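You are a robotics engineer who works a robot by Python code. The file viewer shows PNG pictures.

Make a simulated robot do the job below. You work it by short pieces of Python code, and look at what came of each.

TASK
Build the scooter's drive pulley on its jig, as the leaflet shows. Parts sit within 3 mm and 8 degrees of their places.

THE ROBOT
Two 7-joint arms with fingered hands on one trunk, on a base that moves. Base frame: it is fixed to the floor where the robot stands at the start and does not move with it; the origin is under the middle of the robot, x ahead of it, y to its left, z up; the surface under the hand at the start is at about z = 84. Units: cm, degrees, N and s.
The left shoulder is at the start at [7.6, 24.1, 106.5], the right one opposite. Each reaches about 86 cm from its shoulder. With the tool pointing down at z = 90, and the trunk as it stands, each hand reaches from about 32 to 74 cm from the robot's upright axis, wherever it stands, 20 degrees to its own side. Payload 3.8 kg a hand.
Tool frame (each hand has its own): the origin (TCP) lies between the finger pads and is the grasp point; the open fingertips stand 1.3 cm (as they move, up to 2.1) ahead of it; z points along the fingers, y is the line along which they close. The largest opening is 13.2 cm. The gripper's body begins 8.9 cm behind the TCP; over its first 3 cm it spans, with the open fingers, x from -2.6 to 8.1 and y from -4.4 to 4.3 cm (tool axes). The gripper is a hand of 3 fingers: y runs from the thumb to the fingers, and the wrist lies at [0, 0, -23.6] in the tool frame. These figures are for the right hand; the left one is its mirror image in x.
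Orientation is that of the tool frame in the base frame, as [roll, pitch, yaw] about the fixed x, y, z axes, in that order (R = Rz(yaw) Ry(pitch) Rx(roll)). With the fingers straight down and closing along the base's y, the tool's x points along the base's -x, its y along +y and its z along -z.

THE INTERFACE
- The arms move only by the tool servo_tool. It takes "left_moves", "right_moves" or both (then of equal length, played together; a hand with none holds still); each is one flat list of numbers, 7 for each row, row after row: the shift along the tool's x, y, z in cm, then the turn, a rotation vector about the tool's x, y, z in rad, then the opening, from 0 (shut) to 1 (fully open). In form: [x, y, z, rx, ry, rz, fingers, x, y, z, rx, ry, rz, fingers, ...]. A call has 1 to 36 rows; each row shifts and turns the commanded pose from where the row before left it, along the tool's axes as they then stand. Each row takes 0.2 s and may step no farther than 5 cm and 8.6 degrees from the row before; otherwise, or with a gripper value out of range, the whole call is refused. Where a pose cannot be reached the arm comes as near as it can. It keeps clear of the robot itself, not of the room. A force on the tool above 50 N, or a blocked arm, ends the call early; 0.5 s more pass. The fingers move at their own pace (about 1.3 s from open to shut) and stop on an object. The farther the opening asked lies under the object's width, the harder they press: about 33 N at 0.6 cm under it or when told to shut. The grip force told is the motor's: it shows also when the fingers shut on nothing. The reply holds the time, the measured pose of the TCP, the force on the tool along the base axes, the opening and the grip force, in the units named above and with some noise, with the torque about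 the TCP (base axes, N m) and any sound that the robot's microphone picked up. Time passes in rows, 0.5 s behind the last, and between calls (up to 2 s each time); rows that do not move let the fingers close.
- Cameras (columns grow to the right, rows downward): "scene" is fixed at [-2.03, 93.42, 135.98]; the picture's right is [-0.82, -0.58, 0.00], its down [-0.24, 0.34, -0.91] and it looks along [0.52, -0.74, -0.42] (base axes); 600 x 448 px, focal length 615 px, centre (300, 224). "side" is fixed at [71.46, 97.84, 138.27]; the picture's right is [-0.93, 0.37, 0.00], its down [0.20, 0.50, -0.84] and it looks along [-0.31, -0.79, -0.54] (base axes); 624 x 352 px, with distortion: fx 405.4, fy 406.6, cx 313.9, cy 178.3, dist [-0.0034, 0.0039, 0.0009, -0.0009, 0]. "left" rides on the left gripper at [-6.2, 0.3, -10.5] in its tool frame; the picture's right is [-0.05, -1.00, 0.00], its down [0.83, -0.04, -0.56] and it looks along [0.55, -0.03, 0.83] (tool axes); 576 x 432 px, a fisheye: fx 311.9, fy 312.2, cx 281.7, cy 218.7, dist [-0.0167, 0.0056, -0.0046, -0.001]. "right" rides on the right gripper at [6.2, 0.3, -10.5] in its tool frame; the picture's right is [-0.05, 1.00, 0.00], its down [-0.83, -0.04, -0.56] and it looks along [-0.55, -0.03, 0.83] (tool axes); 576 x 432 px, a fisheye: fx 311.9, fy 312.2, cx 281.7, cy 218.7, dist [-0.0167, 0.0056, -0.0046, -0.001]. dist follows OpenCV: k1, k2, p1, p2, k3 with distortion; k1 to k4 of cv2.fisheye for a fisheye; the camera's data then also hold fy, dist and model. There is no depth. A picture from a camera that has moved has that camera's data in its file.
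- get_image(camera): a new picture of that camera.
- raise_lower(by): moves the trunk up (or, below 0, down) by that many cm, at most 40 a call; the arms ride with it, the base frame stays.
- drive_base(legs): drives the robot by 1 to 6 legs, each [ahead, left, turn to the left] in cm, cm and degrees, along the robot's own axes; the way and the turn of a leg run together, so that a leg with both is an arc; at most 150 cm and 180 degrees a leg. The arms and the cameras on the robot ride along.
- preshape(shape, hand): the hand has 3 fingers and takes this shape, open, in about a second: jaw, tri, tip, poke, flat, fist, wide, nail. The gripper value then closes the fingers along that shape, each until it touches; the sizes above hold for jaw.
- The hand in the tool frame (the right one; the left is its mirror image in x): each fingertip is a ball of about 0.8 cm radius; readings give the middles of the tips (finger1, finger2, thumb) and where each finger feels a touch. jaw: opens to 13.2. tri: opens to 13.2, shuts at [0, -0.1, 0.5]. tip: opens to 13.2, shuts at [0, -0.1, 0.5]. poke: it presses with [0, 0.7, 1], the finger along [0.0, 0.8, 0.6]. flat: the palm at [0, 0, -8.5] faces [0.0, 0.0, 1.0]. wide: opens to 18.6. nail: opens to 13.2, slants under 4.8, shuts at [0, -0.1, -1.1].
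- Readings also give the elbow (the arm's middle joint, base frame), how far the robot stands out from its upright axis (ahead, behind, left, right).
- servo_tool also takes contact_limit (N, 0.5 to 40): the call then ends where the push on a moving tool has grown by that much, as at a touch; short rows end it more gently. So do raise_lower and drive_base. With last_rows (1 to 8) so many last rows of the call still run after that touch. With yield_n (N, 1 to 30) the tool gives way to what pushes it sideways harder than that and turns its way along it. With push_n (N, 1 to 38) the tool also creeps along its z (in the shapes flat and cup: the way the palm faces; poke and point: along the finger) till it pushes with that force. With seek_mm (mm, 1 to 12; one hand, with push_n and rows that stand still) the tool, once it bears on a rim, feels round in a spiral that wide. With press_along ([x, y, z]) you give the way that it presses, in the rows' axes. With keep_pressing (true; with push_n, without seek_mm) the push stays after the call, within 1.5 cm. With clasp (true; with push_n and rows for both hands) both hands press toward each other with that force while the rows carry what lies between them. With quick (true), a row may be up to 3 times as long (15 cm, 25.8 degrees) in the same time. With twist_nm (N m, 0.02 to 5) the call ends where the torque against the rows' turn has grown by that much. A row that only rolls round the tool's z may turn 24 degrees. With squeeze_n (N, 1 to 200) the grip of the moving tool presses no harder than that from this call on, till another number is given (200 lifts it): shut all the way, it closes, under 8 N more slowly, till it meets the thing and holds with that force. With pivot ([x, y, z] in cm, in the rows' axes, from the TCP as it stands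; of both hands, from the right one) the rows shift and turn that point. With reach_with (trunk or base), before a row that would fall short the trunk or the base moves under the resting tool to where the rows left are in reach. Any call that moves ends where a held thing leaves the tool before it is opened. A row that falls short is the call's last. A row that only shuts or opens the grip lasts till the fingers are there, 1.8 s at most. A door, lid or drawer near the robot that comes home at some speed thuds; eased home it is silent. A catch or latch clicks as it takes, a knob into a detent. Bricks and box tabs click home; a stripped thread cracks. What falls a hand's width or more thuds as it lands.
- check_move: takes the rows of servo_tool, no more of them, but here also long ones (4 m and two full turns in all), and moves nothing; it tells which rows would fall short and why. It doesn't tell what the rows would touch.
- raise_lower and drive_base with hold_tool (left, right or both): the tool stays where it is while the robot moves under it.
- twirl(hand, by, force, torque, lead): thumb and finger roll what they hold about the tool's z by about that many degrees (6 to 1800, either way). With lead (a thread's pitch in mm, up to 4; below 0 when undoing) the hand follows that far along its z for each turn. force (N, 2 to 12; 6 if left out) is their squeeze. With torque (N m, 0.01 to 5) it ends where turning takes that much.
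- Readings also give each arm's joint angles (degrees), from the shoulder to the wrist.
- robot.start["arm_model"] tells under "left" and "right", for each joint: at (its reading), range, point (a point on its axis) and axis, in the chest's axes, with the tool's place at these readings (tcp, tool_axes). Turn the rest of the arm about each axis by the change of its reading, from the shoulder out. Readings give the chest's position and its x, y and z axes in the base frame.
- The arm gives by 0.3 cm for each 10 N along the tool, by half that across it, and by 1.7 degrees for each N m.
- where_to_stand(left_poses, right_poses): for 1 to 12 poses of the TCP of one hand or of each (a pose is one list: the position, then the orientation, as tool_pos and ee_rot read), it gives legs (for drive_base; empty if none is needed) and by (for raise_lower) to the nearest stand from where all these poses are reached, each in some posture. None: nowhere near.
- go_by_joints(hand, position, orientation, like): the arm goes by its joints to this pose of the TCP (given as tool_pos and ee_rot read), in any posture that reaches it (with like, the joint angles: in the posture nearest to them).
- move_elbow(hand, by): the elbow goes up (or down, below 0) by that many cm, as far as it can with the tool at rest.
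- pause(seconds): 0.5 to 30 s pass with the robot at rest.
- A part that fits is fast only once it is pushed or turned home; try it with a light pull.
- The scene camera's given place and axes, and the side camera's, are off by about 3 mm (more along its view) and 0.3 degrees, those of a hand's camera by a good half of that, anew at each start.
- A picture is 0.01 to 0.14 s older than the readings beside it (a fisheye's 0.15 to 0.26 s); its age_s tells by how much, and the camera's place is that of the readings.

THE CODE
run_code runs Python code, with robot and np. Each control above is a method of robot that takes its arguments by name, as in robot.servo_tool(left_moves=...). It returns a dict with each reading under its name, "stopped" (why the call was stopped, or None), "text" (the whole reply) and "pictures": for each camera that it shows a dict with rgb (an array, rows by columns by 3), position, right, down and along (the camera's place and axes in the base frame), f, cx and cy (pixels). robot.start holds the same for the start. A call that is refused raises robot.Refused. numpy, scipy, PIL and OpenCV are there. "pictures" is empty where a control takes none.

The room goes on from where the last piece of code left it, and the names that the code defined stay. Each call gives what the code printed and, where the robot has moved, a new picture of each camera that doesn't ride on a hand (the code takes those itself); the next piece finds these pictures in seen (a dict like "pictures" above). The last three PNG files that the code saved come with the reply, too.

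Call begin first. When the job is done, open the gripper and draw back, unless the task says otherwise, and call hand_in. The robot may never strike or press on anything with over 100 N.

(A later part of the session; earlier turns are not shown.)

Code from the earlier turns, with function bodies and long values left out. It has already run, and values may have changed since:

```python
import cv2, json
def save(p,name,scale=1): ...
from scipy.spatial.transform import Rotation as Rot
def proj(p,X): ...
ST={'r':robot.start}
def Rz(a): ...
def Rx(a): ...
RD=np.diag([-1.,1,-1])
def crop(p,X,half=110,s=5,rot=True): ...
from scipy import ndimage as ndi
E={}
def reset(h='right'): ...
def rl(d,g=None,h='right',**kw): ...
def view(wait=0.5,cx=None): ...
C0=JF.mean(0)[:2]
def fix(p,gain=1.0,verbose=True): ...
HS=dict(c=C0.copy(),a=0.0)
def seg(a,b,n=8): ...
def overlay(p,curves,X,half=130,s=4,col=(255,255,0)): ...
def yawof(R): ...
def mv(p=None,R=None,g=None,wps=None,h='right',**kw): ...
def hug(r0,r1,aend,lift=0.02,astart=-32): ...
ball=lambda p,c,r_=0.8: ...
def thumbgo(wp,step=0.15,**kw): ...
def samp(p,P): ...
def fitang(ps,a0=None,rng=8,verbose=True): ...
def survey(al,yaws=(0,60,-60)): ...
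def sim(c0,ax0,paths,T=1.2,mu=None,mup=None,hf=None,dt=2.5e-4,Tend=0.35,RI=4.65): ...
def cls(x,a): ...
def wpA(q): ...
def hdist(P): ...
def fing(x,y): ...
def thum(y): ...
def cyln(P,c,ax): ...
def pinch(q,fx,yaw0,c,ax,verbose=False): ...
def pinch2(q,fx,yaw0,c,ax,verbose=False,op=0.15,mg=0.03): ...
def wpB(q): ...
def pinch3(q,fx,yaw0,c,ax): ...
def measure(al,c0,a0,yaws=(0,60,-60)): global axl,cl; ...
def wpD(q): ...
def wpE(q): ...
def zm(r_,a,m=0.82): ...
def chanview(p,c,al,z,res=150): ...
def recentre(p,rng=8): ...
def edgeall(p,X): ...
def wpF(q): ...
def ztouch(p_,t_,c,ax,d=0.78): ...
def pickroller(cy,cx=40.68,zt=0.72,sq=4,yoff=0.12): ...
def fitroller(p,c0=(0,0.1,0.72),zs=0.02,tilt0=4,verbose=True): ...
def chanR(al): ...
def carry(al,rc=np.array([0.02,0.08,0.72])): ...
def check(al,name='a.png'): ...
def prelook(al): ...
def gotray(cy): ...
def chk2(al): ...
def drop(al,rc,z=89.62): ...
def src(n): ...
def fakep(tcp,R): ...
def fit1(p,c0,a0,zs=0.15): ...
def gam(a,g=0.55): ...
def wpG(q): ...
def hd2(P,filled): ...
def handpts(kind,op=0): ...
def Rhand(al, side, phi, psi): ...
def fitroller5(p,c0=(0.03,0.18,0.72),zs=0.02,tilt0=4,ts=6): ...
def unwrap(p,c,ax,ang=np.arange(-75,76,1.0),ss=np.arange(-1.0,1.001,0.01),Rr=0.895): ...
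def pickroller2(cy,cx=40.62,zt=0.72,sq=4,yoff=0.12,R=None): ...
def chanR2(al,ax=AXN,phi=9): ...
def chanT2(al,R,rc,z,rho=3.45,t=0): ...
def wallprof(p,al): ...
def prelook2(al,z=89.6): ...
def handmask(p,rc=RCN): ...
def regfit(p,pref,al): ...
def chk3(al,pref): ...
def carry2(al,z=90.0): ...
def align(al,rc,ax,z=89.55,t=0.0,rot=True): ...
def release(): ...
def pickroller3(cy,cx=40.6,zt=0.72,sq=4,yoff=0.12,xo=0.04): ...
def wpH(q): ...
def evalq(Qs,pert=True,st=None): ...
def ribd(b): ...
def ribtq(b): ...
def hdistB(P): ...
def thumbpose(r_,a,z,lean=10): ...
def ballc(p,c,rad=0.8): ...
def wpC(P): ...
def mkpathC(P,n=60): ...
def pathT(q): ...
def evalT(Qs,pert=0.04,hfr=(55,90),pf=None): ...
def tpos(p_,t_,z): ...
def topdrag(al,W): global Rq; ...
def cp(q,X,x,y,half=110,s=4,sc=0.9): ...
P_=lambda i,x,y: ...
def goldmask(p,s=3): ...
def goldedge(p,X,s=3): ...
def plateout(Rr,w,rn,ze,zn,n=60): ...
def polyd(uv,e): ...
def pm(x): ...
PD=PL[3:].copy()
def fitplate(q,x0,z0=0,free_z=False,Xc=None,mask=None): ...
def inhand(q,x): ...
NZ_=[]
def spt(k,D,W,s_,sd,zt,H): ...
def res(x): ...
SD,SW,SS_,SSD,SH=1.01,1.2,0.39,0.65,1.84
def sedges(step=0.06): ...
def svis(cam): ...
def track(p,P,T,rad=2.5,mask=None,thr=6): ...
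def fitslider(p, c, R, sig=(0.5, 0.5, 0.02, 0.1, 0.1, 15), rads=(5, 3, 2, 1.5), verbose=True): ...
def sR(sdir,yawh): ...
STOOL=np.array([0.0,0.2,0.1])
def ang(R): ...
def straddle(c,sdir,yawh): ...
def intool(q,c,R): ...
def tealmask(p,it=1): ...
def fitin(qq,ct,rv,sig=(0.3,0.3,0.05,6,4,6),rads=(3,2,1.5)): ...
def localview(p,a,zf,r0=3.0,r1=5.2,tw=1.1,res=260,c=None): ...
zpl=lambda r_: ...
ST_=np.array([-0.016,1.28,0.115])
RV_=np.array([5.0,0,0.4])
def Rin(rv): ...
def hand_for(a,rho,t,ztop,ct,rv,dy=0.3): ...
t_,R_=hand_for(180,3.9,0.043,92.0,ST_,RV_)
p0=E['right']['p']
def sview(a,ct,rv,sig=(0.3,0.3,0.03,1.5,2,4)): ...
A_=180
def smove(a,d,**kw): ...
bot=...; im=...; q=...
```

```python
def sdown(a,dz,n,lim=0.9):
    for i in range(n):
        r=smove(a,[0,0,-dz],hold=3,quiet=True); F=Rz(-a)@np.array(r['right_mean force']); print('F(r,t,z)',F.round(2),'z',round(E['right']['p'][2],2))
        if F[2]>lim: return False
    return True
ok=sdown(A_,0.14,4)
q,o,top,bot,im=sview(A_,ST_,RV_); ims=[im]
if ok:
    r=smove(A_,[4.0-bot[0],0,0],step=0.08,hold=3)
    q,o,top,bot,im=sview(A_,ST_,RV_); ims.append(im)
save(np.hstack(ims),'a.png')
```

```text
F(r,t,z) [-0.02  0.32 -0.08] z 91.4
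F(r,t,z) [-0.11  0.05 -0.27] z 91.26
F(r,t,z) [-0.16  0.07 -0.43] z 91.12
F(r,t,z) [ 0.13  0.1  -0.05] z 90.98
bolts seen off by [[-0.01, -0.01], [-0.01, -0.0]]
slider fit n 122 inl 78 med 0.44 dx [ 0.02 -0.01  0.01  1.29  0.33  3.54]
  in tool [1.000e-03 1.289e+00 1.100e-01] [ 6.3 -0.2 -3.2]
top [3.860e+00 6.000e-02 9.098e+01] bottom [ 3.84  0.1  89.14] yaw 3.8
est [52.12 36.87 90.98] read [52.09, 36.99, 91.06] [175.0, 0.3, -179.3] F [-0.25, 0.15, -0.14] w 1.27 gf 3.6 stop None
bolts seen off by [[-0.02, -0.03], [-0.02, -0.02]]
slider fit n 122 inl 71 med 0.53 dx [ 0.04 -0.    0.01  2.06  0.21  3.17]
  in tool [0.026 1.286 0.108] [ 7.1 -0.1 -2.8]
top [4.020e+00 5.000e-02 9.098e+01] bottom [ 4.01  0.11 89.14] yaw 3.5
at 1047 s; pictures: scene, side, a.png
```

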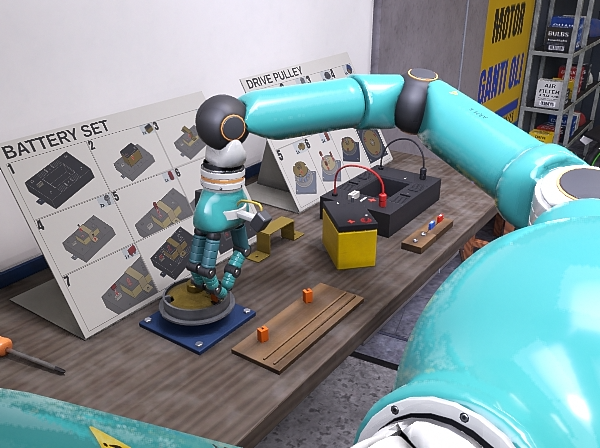

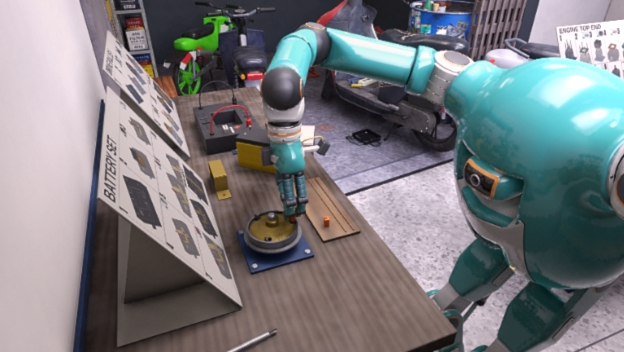

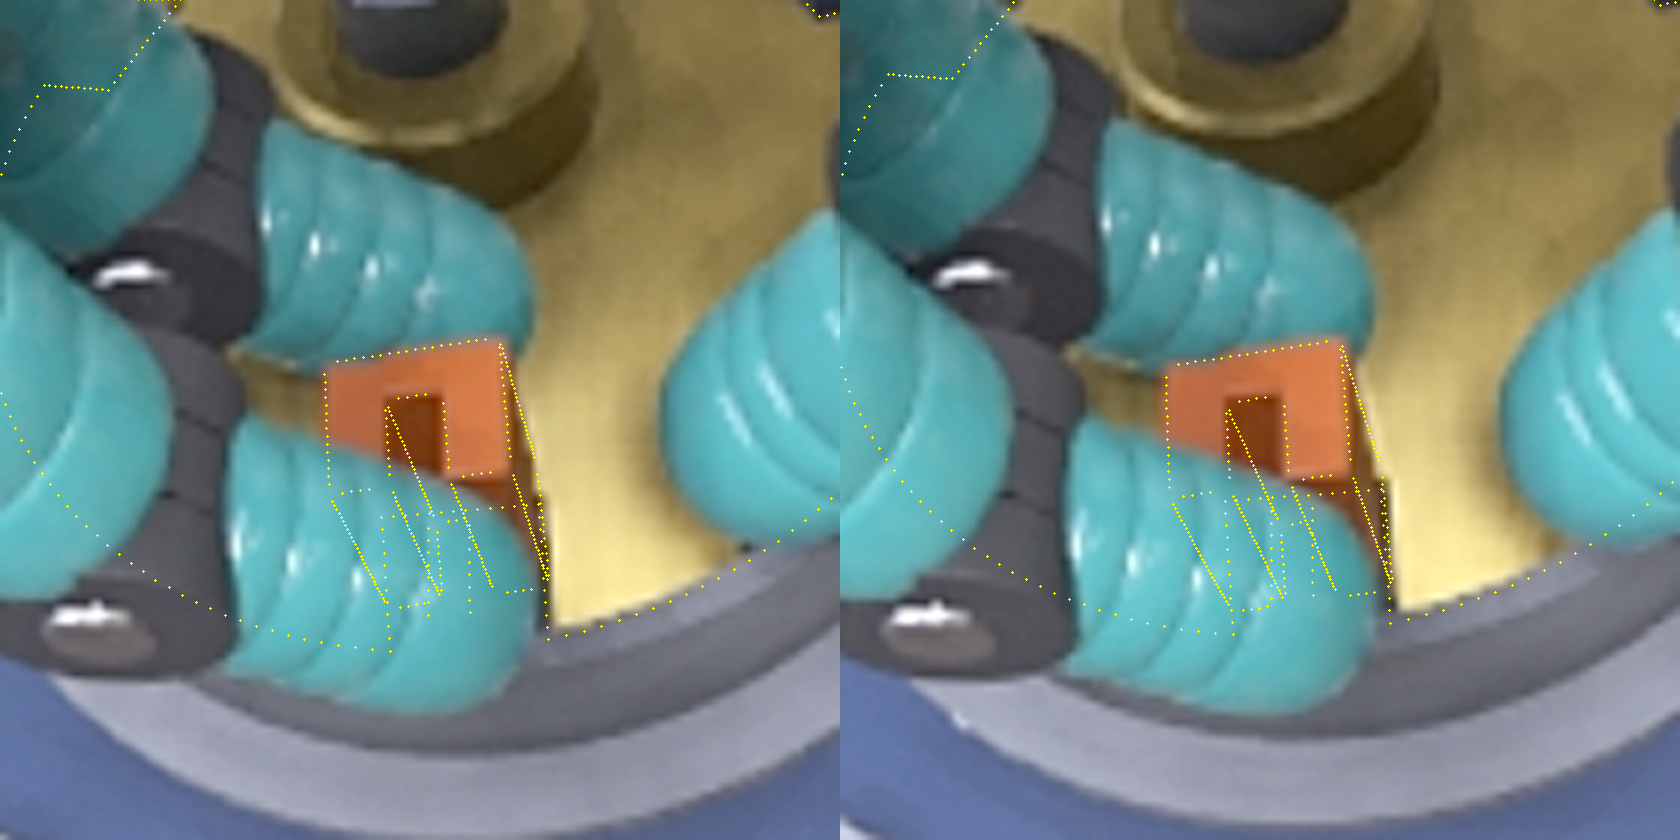

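```python
ok=sdown(A_,0.12,7)
print(ST['r'].get('right_touch'),ST['r']['right_fingertips'])
q,o,top,bot,im=sview(A_,ST_,RV_,sig=(0.3,0.3,0.03,0.3,0.5,0.5))
save(np.hstack([im,cv2.resize(gam(crop(q,np.r_[C0,89]+[-3,-1,0],100,4),0.8),(840,840))]),'a.png')
```

```text
F(r,t,z) [-0.07 -0.05 -0.14] z 90.86
F(r,t,z) [-0.52 -0.23  0.13] z 90.74
F(r,t,z) [-0.51  0.01  0.17] z 90.62
F(r,t,z) [-0.23 -0.04  1.23] z 90.5
[[0.48, 1.52, 0.21], [-1.06, 1.28, 0.83], None] [[1.19, 1.39, 0.43], [-1.19, 1.21, 0.38], [-0.03, -1.25, 0.29]]
bolts seen off by [[0.03, 0.04], [0.03, 0.07]]
slider fit n 127 inl 104 med 0.35 dx [ 0.01 -0.01  0.01  0.04  0.04  0.05]
  in tool [-0.009  1.287  0.107] [ 5.  -0.   0.4]
top [ 4.02  0.1  90.5 ] bottom [ 4.01  0.1  88.66] yaw 0.3
at 1054 s; pictures: scene, side, a.png
```

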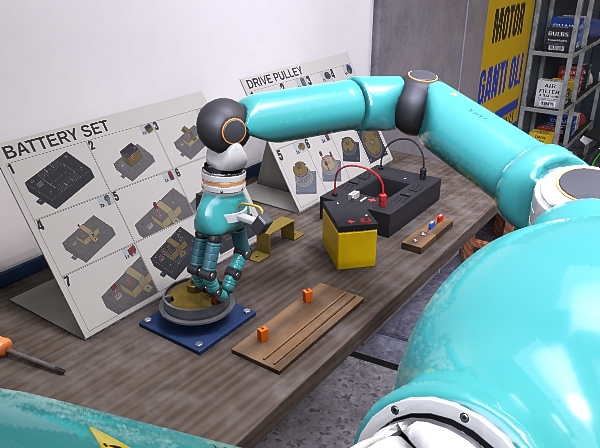

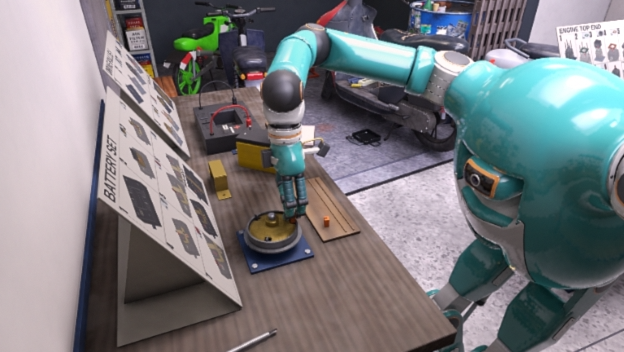

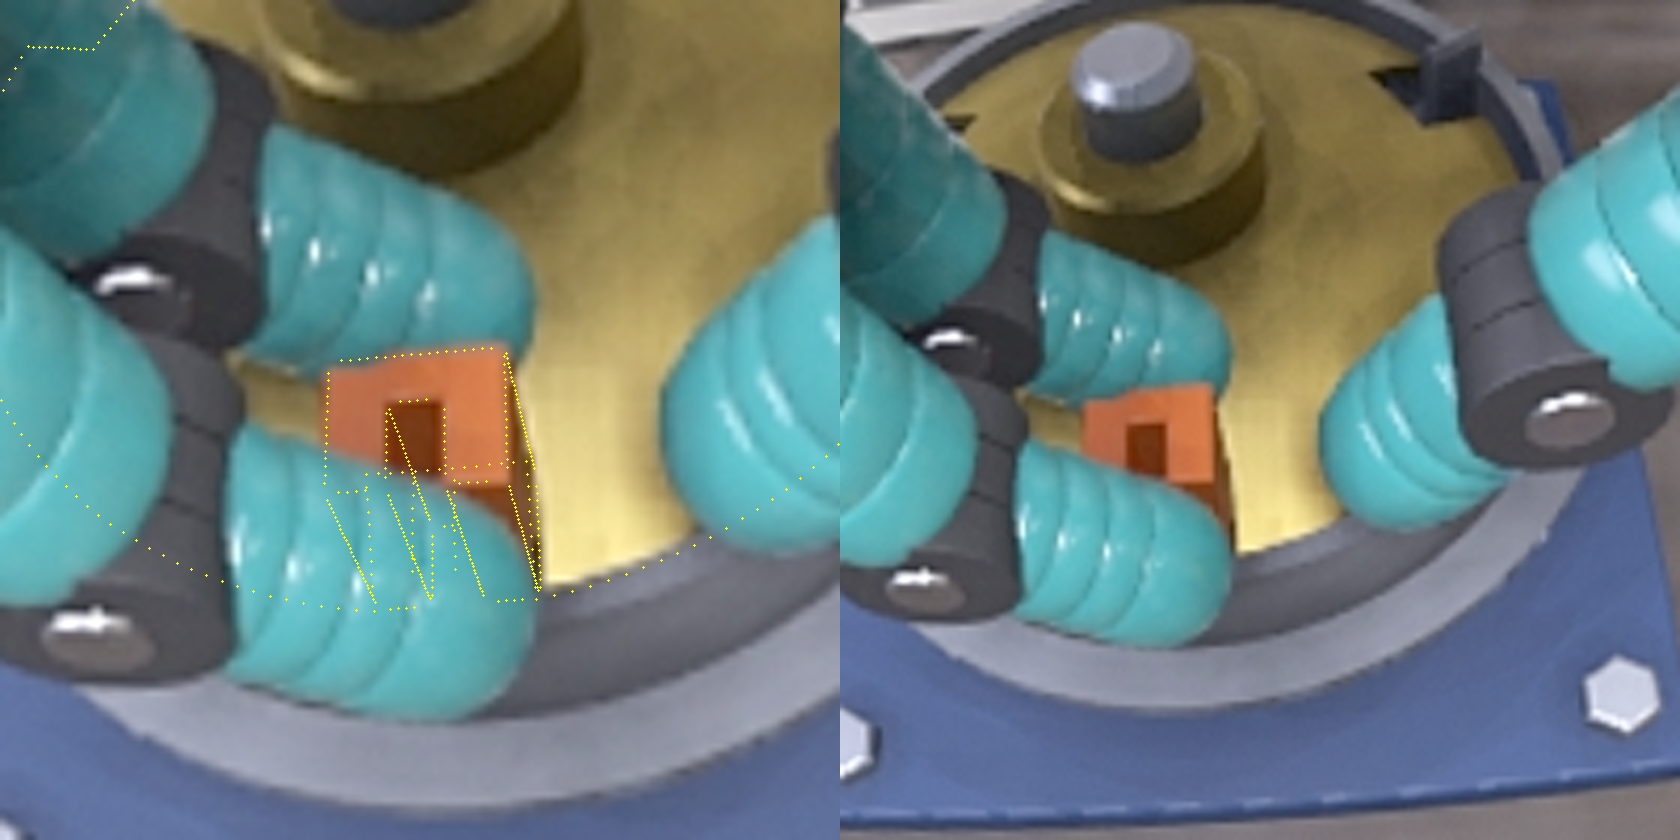

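```python
r=smove(A_,[0,-0.03,0.12],hold=3)
piv=E['right']['p']+E['right']['R']@np.array([0,1.35,0.3])
def rollby(d):
    R=E['right']['R']; Rn=Rot.from_rotvec(np.radians(d)*-R[:,0]*1.0).as_matrix()@R
    return mv(piv+Rn@R.T@(E['right']['p']-piv),Rn,rstep=1,hold=3,nofuse=True,quiet=True)
print((Rot.from_rotvec(np.radians(2)*-E['right']['R'][:,0]).as_matrix()@E['right']['R'])[:,1],E['right']['R'][:,1])
for i in range(9):
    r=rollby(1.6); F=Rz(-A_)@np.array(r['right_mean force']); print(r['right_ee_rot'],F.round(2),r.get('right_touch'))
    if F[2]>3.0: break
q=view(); save(gam(crop(q,np.r_[C0,89]+[-3,-1,0],110,4),0.8),'a.png')
```

```text
est [52.11 36.87 90.62] read [52.07, 36.76, 90.66] [175.1, 0.3, -179.4] F [0.24, 0.08, -0.01] w 1.27 gf 2.8 stop None
[-0.01240002  0.99246878  0.12186861] [-0.01236501  0.99611801  0.0871551 ]
[173.6, 0.3, -179.4] [-0.41 -0.03  0.07] [[0.45, 1.5, 0.2], [-0.53, 1.4, 0.35], None]
[171.9, 0.2, -179.4] [ 0.11 -0.25  0.22] [[0.61, 1.47, 0.44], [-0.56, 1.35, 0.33], None]
[170.5, 0.0, -179.5] [-0.3   0.12  0.2 ] [[0.5, 1.55, 0.26], [-0.54, 1.3, 0.3], None]
[169.0, 0.0, -179.4] [-0.19  0.43  1.8 ] [[0.53, 1.51, 0.2], [-0.53, 1.3, 0.32], [0.12, -1.28, 1.31]]
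[167.3, 0.2, -179.5] [-0.53  0.23  1.13] [[0.51, 1.5, 0.2], [-0.46, 1.33, 0.32], [0.17, -1.08, 1.27]]
[165.6, 0.0, -179.4] [0.09 0.92 2.66] [[0.51, 1.36, 0.26], [-0.53, 1.28, 0.23], [0.16, -1.03, 1.32]]
[163.8, 0.0, -179.3] [0.2  0.54 2.63] [[0.54, 1.41, 0.16], [-0.48, 1.29, 0.29], [0.34, -1.11, 1.27]]
Traceback (most recent call last):
  File "code188", line 8, in <module>
    r=rollby(1.6); F=Rz(-A_)@np.array(r['right_mean force']); print(r['right_ee_rot'],F.round(2),r.get('right_touch'))
                                      ~^^^^^^^^^^^^^^^^^^^^
KeyError: 'right_mean force'
at 1066 s; pictures: scene, side
```

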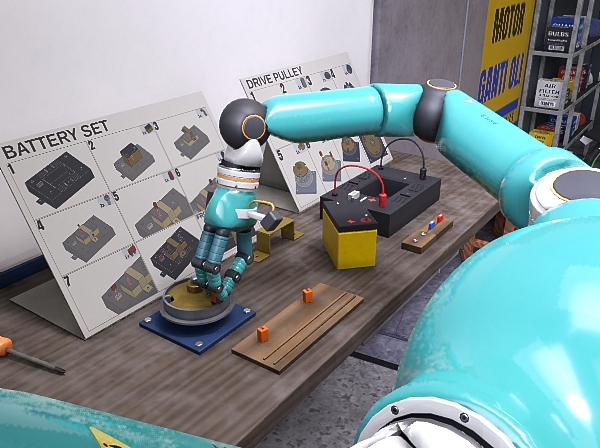

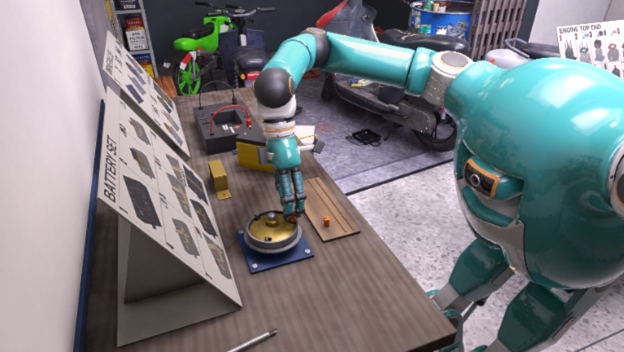

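```python
print(r['text'][r['text'].index('right_tool_pos'):])
q=view(); print(ST['r']['right_mean force'],ST['r'].get('right_touch'),ST['r']['right_ee_rot'],E['right']['p'],np.degrees(np.arcsin(E['right']['R'][2,1])))
save(gam(crop(q,np.r_[C0,89]+[-3,-1,0],110,4),0.8),'a.png')
```

```text
right_tool_pos: [52.0, 36.87, 90.54]
right_ee_rot: [163.8, 0.1, -179.3]
right_contact_force: [0.2, -0.7, 1.8]
right_moment: [-0.02, 0.02, 0.0]
right_width: 1.06
right_finger_force: 3.3
right_shape: tip
right_fingertips: [[1.15, 1.24, 0.35], [-1.22, 1.05, 0.5], [-0.02, -1.07, 0.18]]
right_touch: [[0.53, 1.41, 0.18], [-0.57, 1.34, 0.39], [0.38, -1.1, 1.28]]
right_joint angles: [113.7, 66.9, -74.5, 101.2, 107.1, -76.4, -31.3]
right_elbow: [35.09, 6.02, 112.53]
right joints allow a turn about the tool's z of: [210.0, -140.0]
trunk travel left (down, up): [-37.1, 11.1]
robot x, y, heading: [-0.03, 47.96, 0.4]
stands out: [57.2, 28.0, 55.4, 49.0]
chest position: [4.04, 47.95, 106.94]
chest axes: [[0.8894, 0.0036, -0.4571], [-0.0041, 1.0, 0.0], [0.457, 0.0019, 0.8894]]
stopped in row 2 (right hand): the held thing left the tool; the commanded pose is now the measured one
[0.9, 0.02, 0.81] [[0.49, 1.41, 0.16], [-0.53, 1.18, 0.27], [0.34, -1.03, 1.26]] [163.8, 0.1, -179.3] [52.1107322  36.84805452 90.53843154] 17.79992779339098
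at 1066 s; pictures: scene, side, a.png
```

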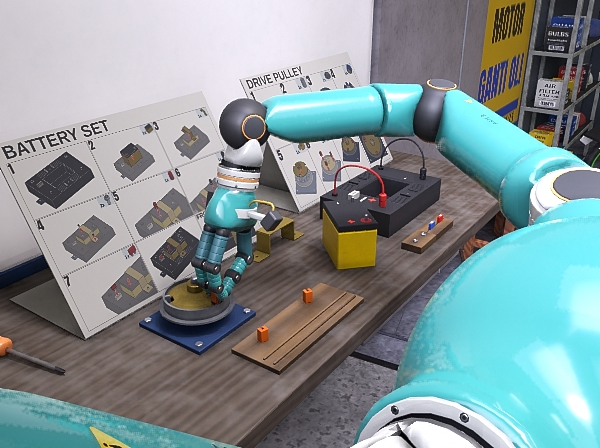

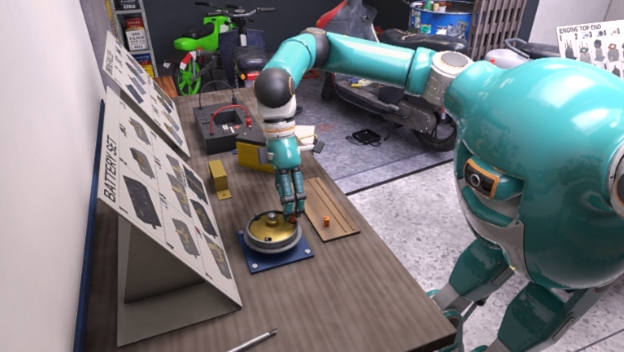

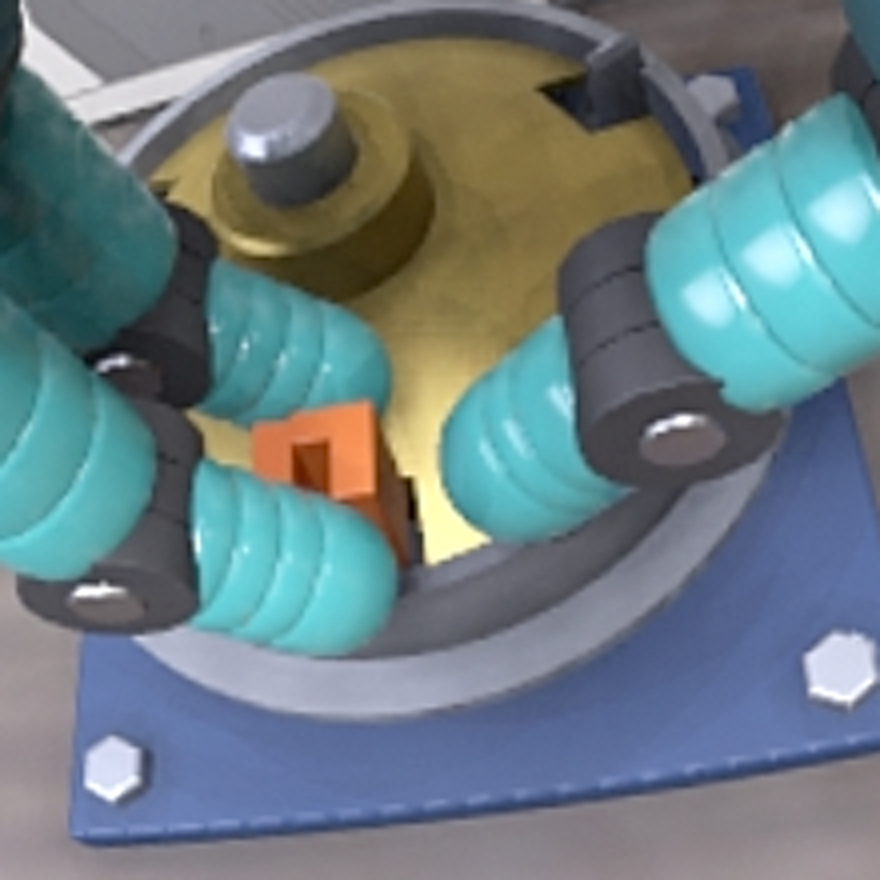

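```python
reset(); q=fix(view())
Rn=E['right']['R']
r=mv(E['right']['p']+Rn@np.array([0,0.39,0.08]),g=0.09,step=0.2,hold=3,nofuse=True,squeeze_n=200); print(r['right_fingertips'],r.get('right_touch'))
q=view(); save(gam(crop(q,np.r_[C0,89]+[-3,-1,0],110,4),0.8),'a.png')
```

```text
bolts seen off by [[-0.08, 0.01], [-0.08, -0.03]]
est [52.06 37.28 90.58] read [52.02, 37.53, 90.67] [163.8, 0.1, -179.3] F [-0.34, 0.21, 3.38] w 1.4 gf 0.0 stop None
[[1.17, 1.5, 0.57], [-1.14, 1.54, 0.44], [-0.02, -1.38, 0.3]] [[0.5, 1.62, 0.37], [-0.44, 1.73, 0.32], [0.35, -1.54, 1.39]]
at 1069 s; pictures: scene, side, a.png
```

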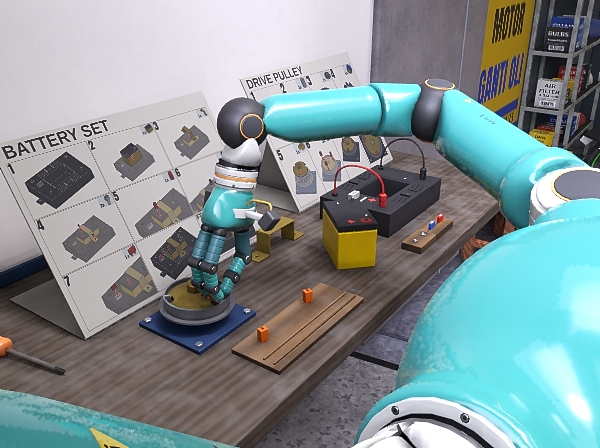

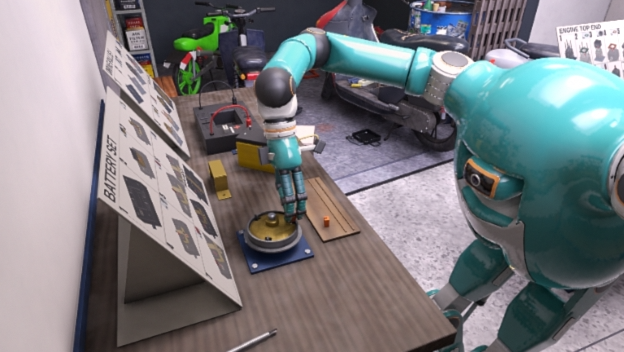

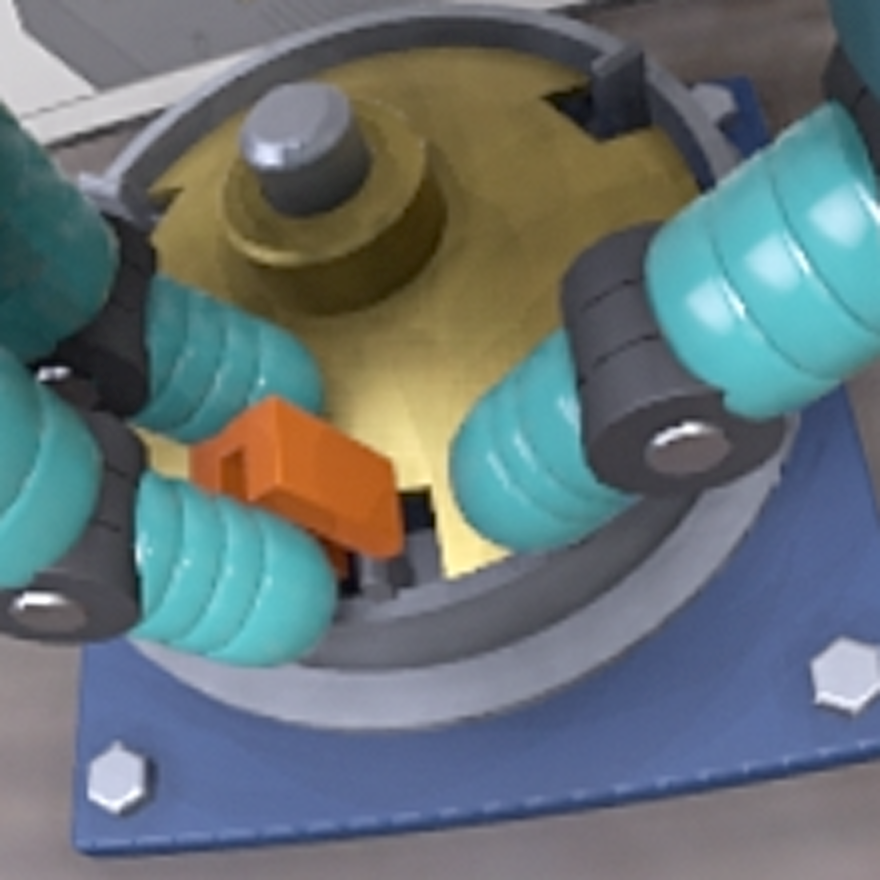

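```python
r=rl([0,0,0.6],step=0.15,hold=2); r=rl([0,0,2.2],step=0.5)
Rn=Rz(0.5)@Rx(5)@RD
r=mv(np.array([53.5,39.2,94]),Rn,step=1); q=fix(view())
print(r['right_fingertips'],r.get('right_touch'))
ims=[]
for rv in (40,52):
    c,R,P,o=fitin(q,[0,1.75,0.2],[rv,0,0],sig=(0.3,0.3,0.2,15,3,5),rads=(5,4,3,2,1.5)); ims.append(gam(overlay(q,[P],c,45,8),0.8))
save(np.hstack(ims),'b.png')
save(np.hstack([crop(q,np.r_[C0,89],95,4),cv2.resize(localview(q,180,89.42),(760,760))]),'a.png')
```

```text
est [52.06 37.28 91.18] read [52.06, 37.29, 91.18] [163.8, 0.1, -179.3] F [-0.13, 0.07, -0.1] w 1.3 gf 0.0 stop None
est [52.05 37.28 93.37] read [51.99, 37.3, 93.29] [163.8, 0.1, -179.3] F [-0.3, -0.2, -0.2] w 1.22 gf 0.1 stop None
est [53.49 39.19 93.99] read [53.46, 39.13, 93.9] [174.7, -0.2, -179.4] F [-0.2, 0.5, -0.3] w 1.2 gf 0.1 stop None
bolts seen off by [[0.02, -0.01], [0.0, -0.11]]
[[1.18, 1.49, 0.64], [-1.2, 1.53, 0.51], [-0.02, -1.45, 0.41]] [[0.51, 1.75, 0.44], [-0.48, 1.64, 0.4], None]
slider fit n 103 inl 68 med 0.32 dx [-0.09  0.1   0.21  2.04 -2.98 -1.06]
  in tool [-0.092  1.808 -0.02 ] [42.   2.5  2.1]
slider fit n 102 inl 71 med 0.33 dx [-0.02  0.22  0.23 -8.86 -3.94  0.08]
  in tool [-0.02   1.791 -0.115] [43.1  3.7  1.7]
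at 1074 s; pictures: scene, side, b.png, a.png
```

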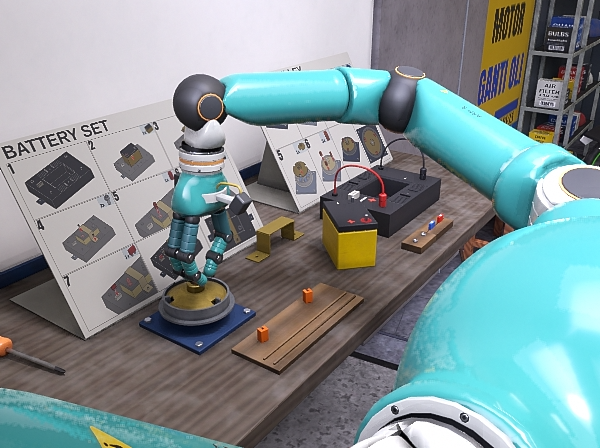

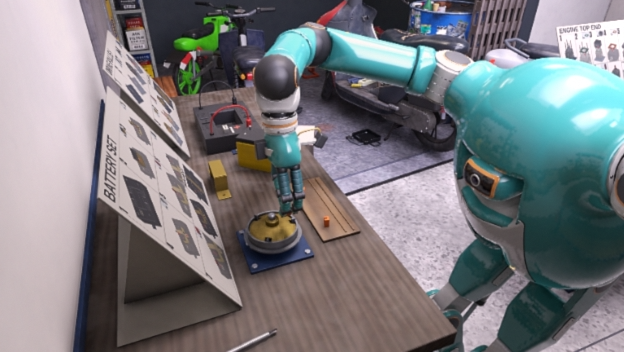

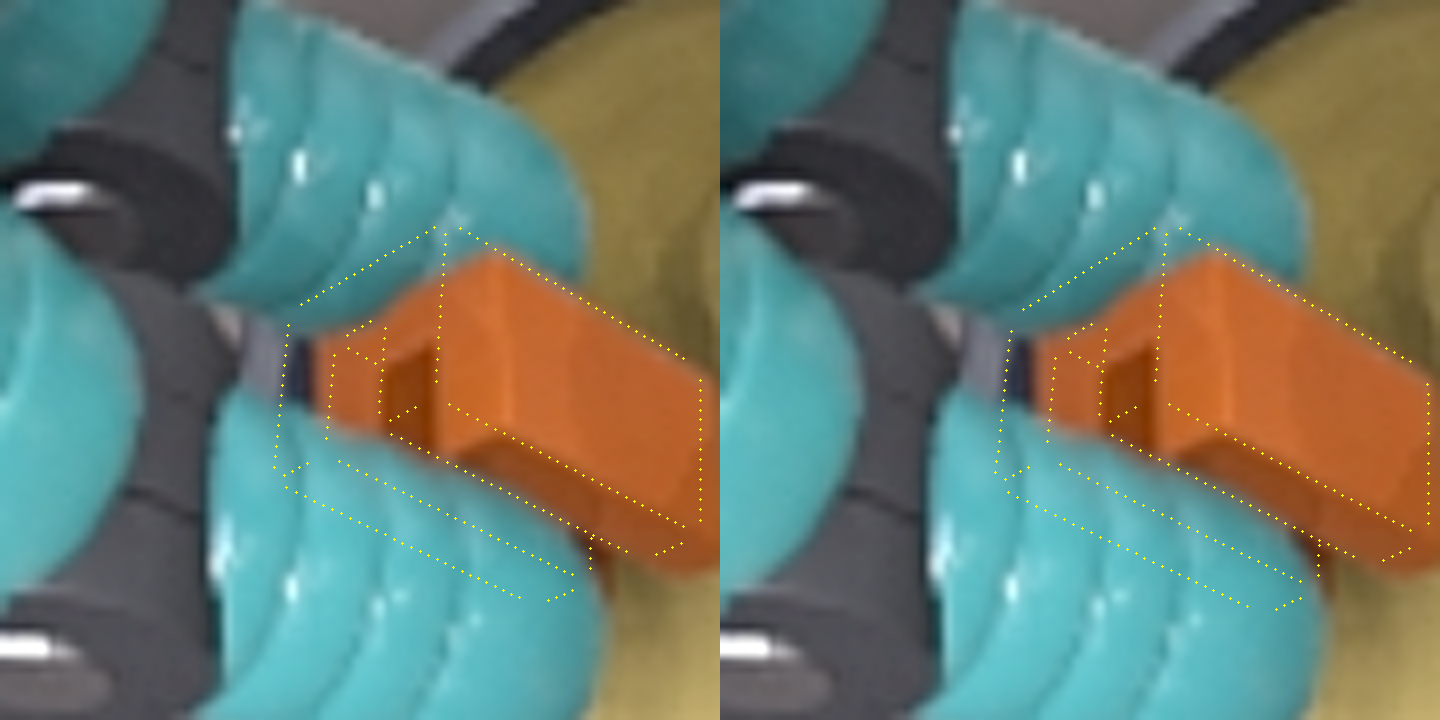

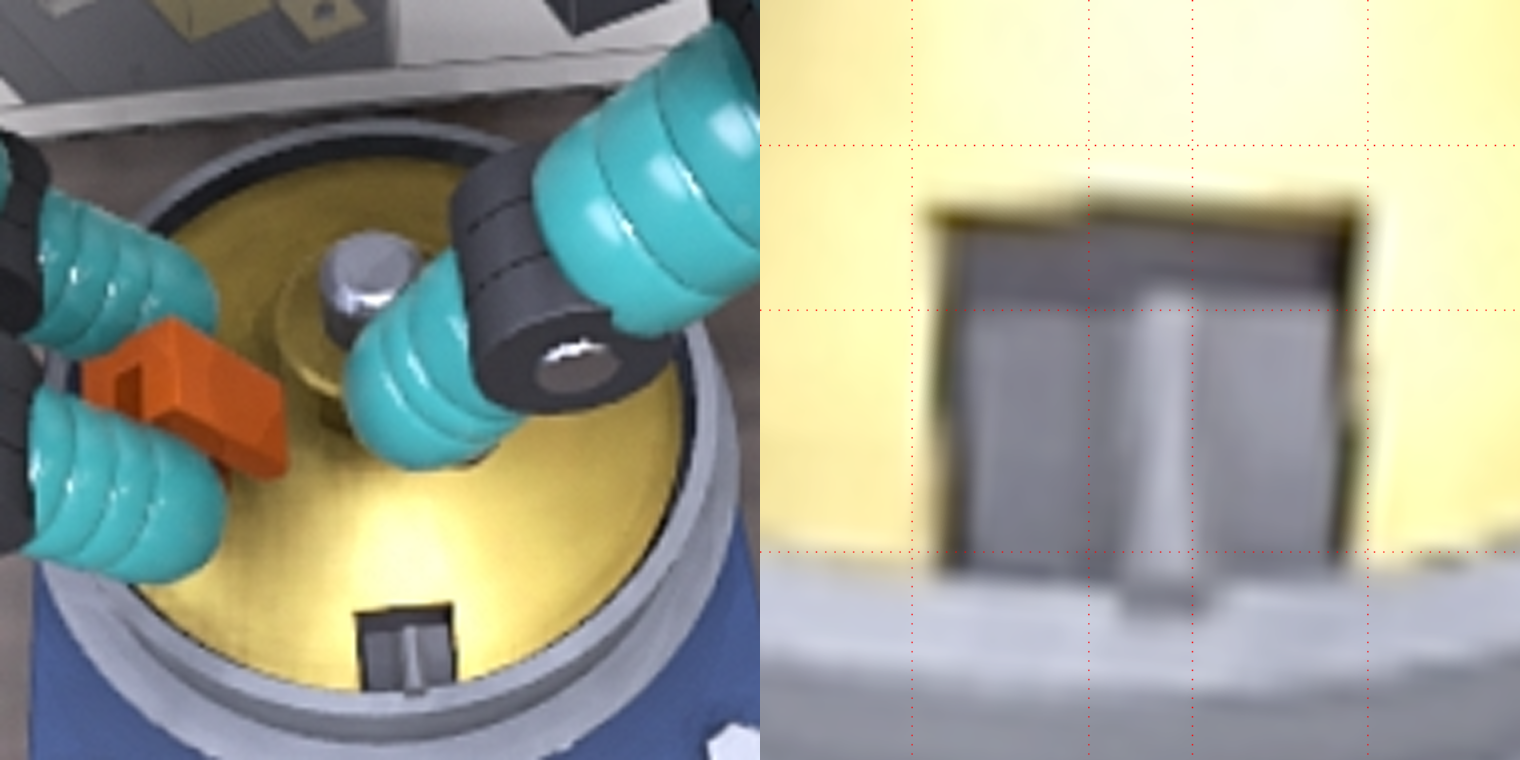

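```python
r=mv(wps=[(np.array([43.5,27.5,94]),Rz(0)@RD,None),(np.array([43.0,29.0,88.0]),None,None)],step=2)
ims=[];QS=[]
for g in (0.3,0.55,0.8):
    r=mv(np.array([43.0,31.0-7.0*g-0.5,88.0]),g=g,step=0.6,hold=2,quiet=True); print(g,r['right_fingertips'],r.get('right_touch'))
    q=view(); QS.append(q); ft=np.array(r['right_fingertips'][:2]).mean(0)
    ims.append(gam(crop(q,q['tcp']+q['R']@(ft+[0,0,0.5]),45,7),0.8))
save(np.hstack(ims),'a.png')
```

```text
est [43.01 29.03 87.99] read [43.04, 29.11, 87.95] [-179.9, 0.0, 179.8] F [-0.4, -0.6, 0.1] w 1.19 gf 0.0 stop None
0.3 [[1.18, 3.28, 0.48], [-1.23, 3.16, 0.47], [-0.04, -2.9, 0.46]] [[0.38, 3.41, 0.37], [-0.53, 3.36, 0.31], None]
0.55 [[1.19, 4.61, 0.52], [-1.25, 4.64, 0.5], [-0.06, -4.55, 0.46]] [[0.49, 4.72, 0.33], [-0.48, 4.71, 0.18], None]
0.8 [[1.17, 6.23, 0.53], [-1.16, 6.16, 0.47], [-0.02, -6.28, 0.39]] [[0.45, 6.28, 0.23], [-0.53, 6.31, 0.16], None]
at 1083 s; pictures: scene, side, a.png
```

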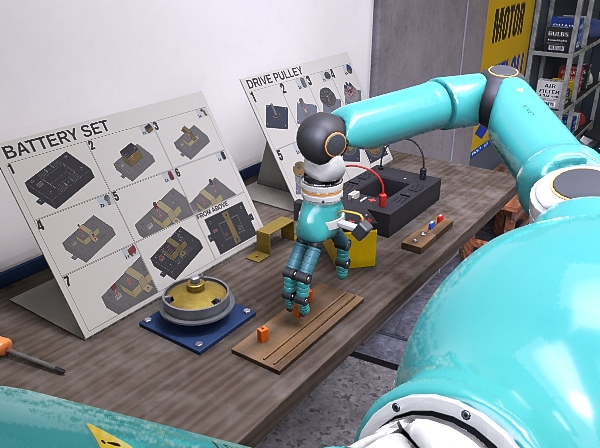

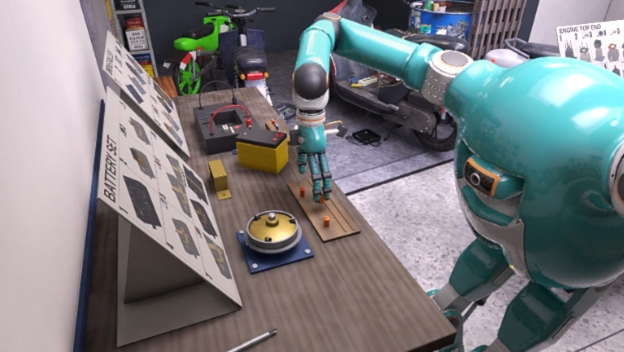

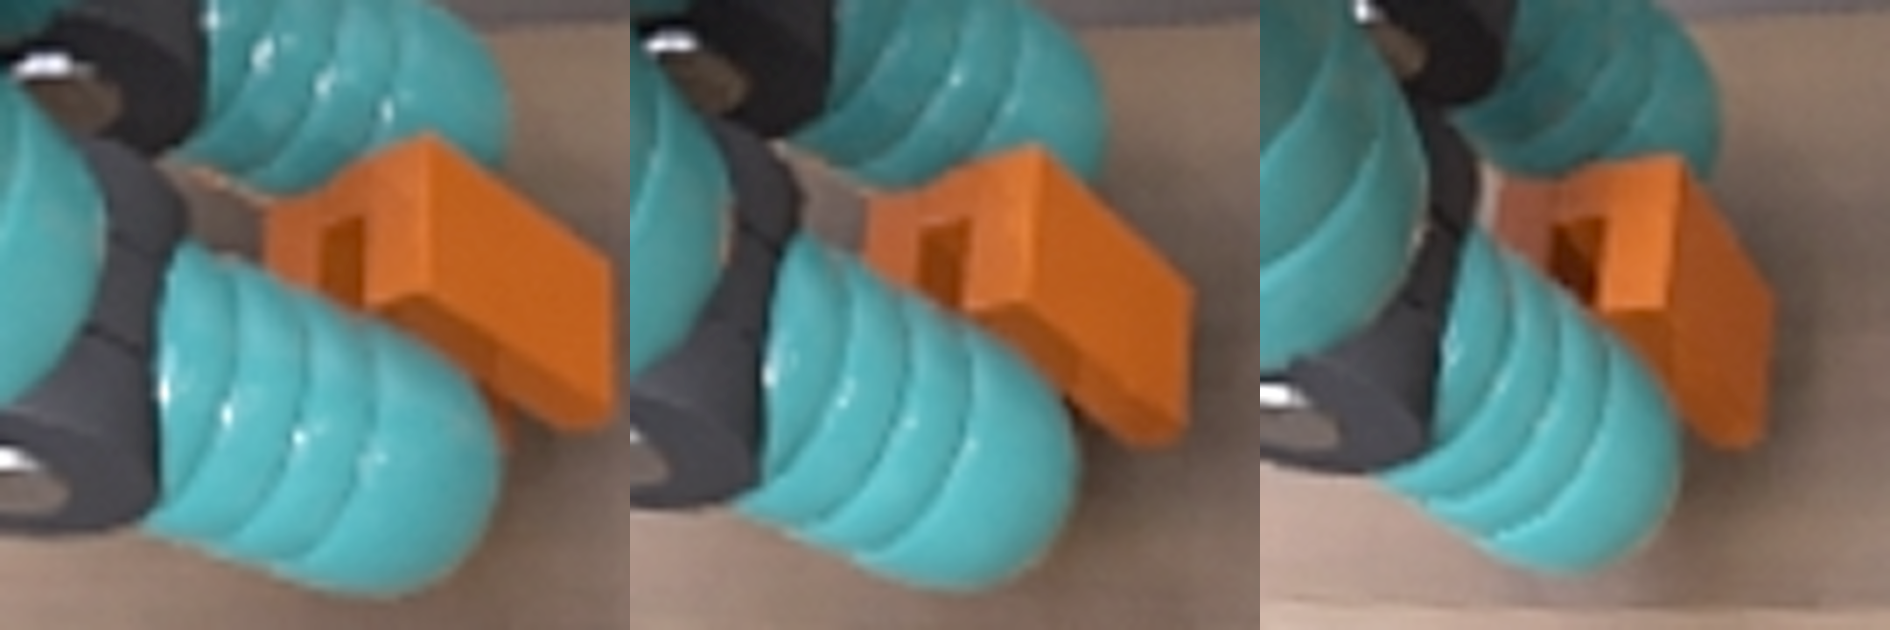

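```python
q=view()
save(np.ascontiguousarray(q['rgb'][::-1,::-1]),'a') if False else None
```

```text
(p, name, scale=1)
at 1083 s; pictures: scene, side
```

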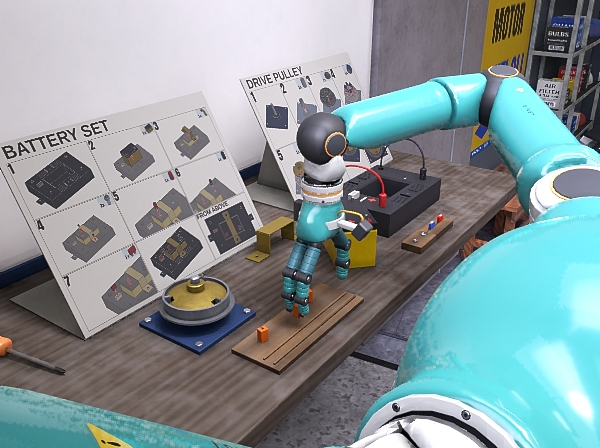

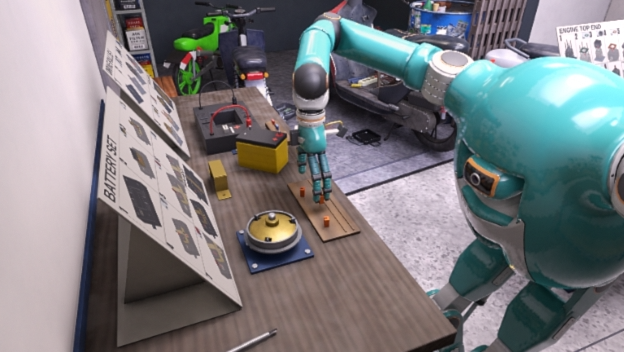

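```python
q=view()
save(np.ascontiguousarray(q['rgb'][::-1,::-1]),'a.png',1.6)
X=q['tcp']+q['R']@np.array([0,6.2,1.0])
save(gam(crop(q,X,60,7),0.8),'b.png')
print(SH, STOOL, PD, HS)
```

```text
1.84 [0.  0.2 0.1] [ 4.48267247  1.21775887  3.46880333 84.17337757 84.52987042] {'c': array([56.06628795, 38.17348923]), 'a': np.float64(0.09404145225303198)}
at 1084 s; pictures: scene, side, a.png, b.png
```

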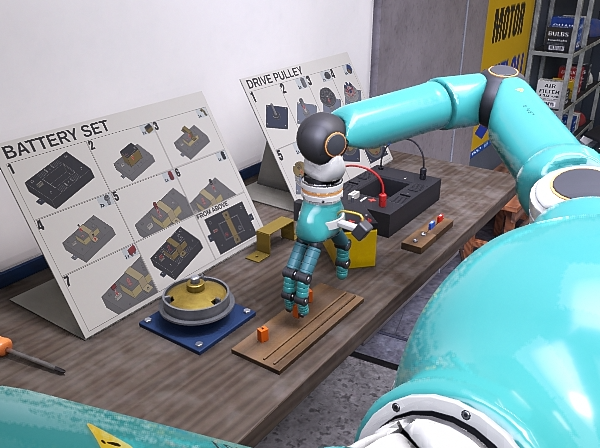

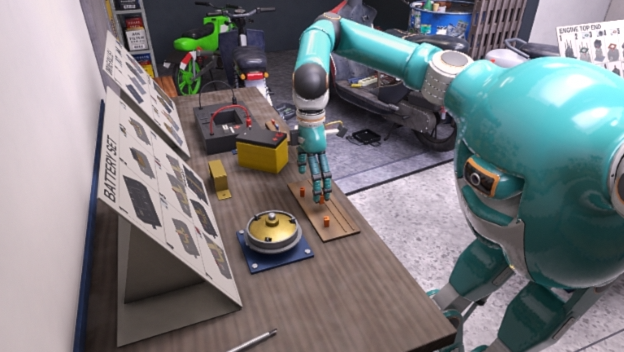

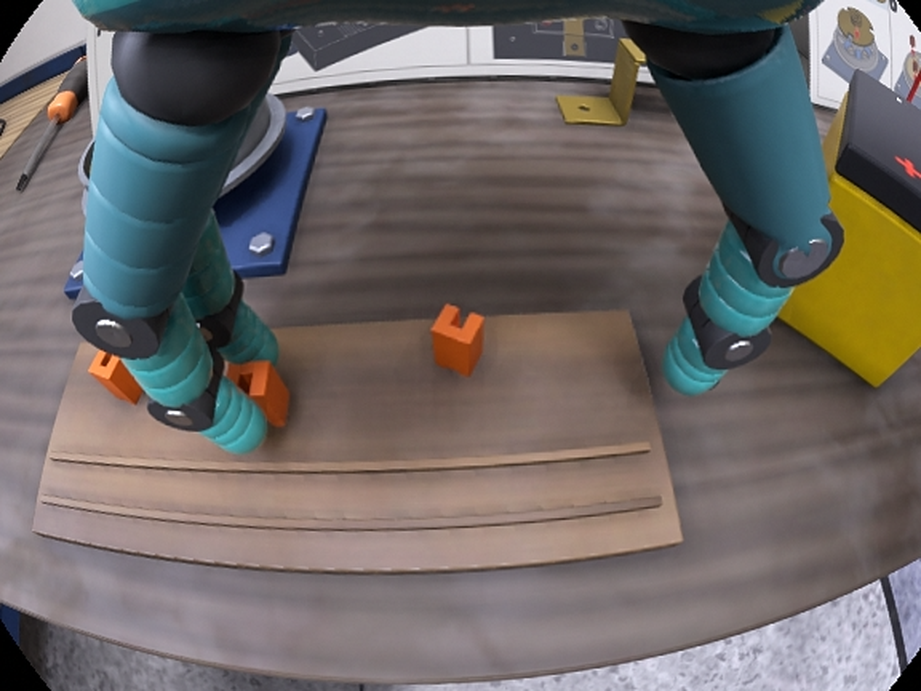

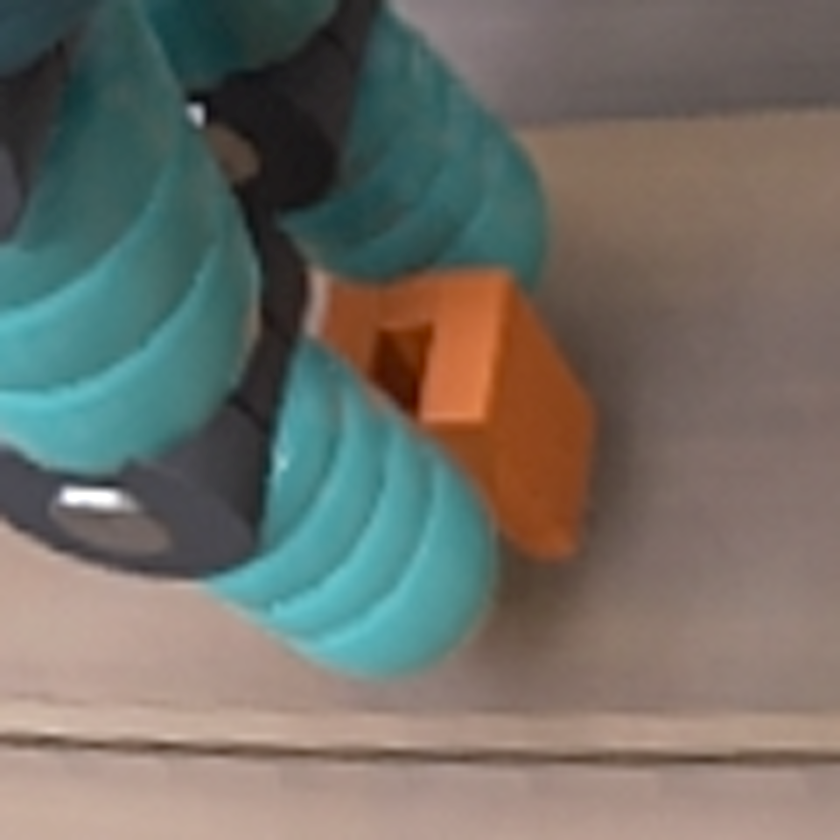

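```python
import io,contextlib
def omask(p):
    a=p['rgb'].astype(float); return (a[...,0]>1.55*a[...,1])&(a[...,0]>2.2*a[...,2])&(a[...,0]>60)
def silh(p,c,R):
    V=np.array([[x,y,z] for x in(-.505,.505) for y in(-.6,.6) for z in(0,-SH)])@R.T+c
    uv=proj(p,V); h=cv2.convexHull((uv*4).astype(np.int32)); m=np.zeros((432*4,576*4),np.uint8); cv2.fillConvexPoly(m,h,1); return m[::4,::4]>0
def multifit(q,ct,rv,dy=(-0.3,0,0.3),drx=(-20,-10,0,10,20),dz=(0,),sig=(0.15,0.3,0.2,8,3,5)):
    om=omask(q); tm=tealmask(q)>0; out=[]
    for a in dy:
      for z_ in dz:
        for b in drx:
            with contextlib.redirect_stdout(io.StringIO()):
                c,R,P,o=fitin(q,np.array(ct)+[0,a,z_],np.array(rv)+[b,0,0],sig=sig)
            s=silh(q,c,R); near=ndi.binary_dilation(s,iterations=8)
            bad=((s&~om&~tm).sum()+(om&near&~s).sum()); out.append((bad,o,c,R,P))
    out.sort(key=lambda t:t[0])
    for t in out[:4]: print(t[0],t[1][0].round(2),t[1][1].round(1))
    return out[0]
b=multifit(q,(0,6.0,0.1),(0,0,0))
save(gam(overlay(q,[b[4]],b[2],55,8),0.8),'a.png')
```

```text
104 [0.08 5.86 0.02] [-0.4 -0.   0.9]
104 [0.08 5.86 0.01] [-0.3  0.   0.8]
105 [ 0.09  5.85 -0.01] [-0.6 -0.   0.8]
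109 [0.09 5.86 0.03] [ 1.9  0.6 -1.4]
at 1084 s; pictures: a.png
```

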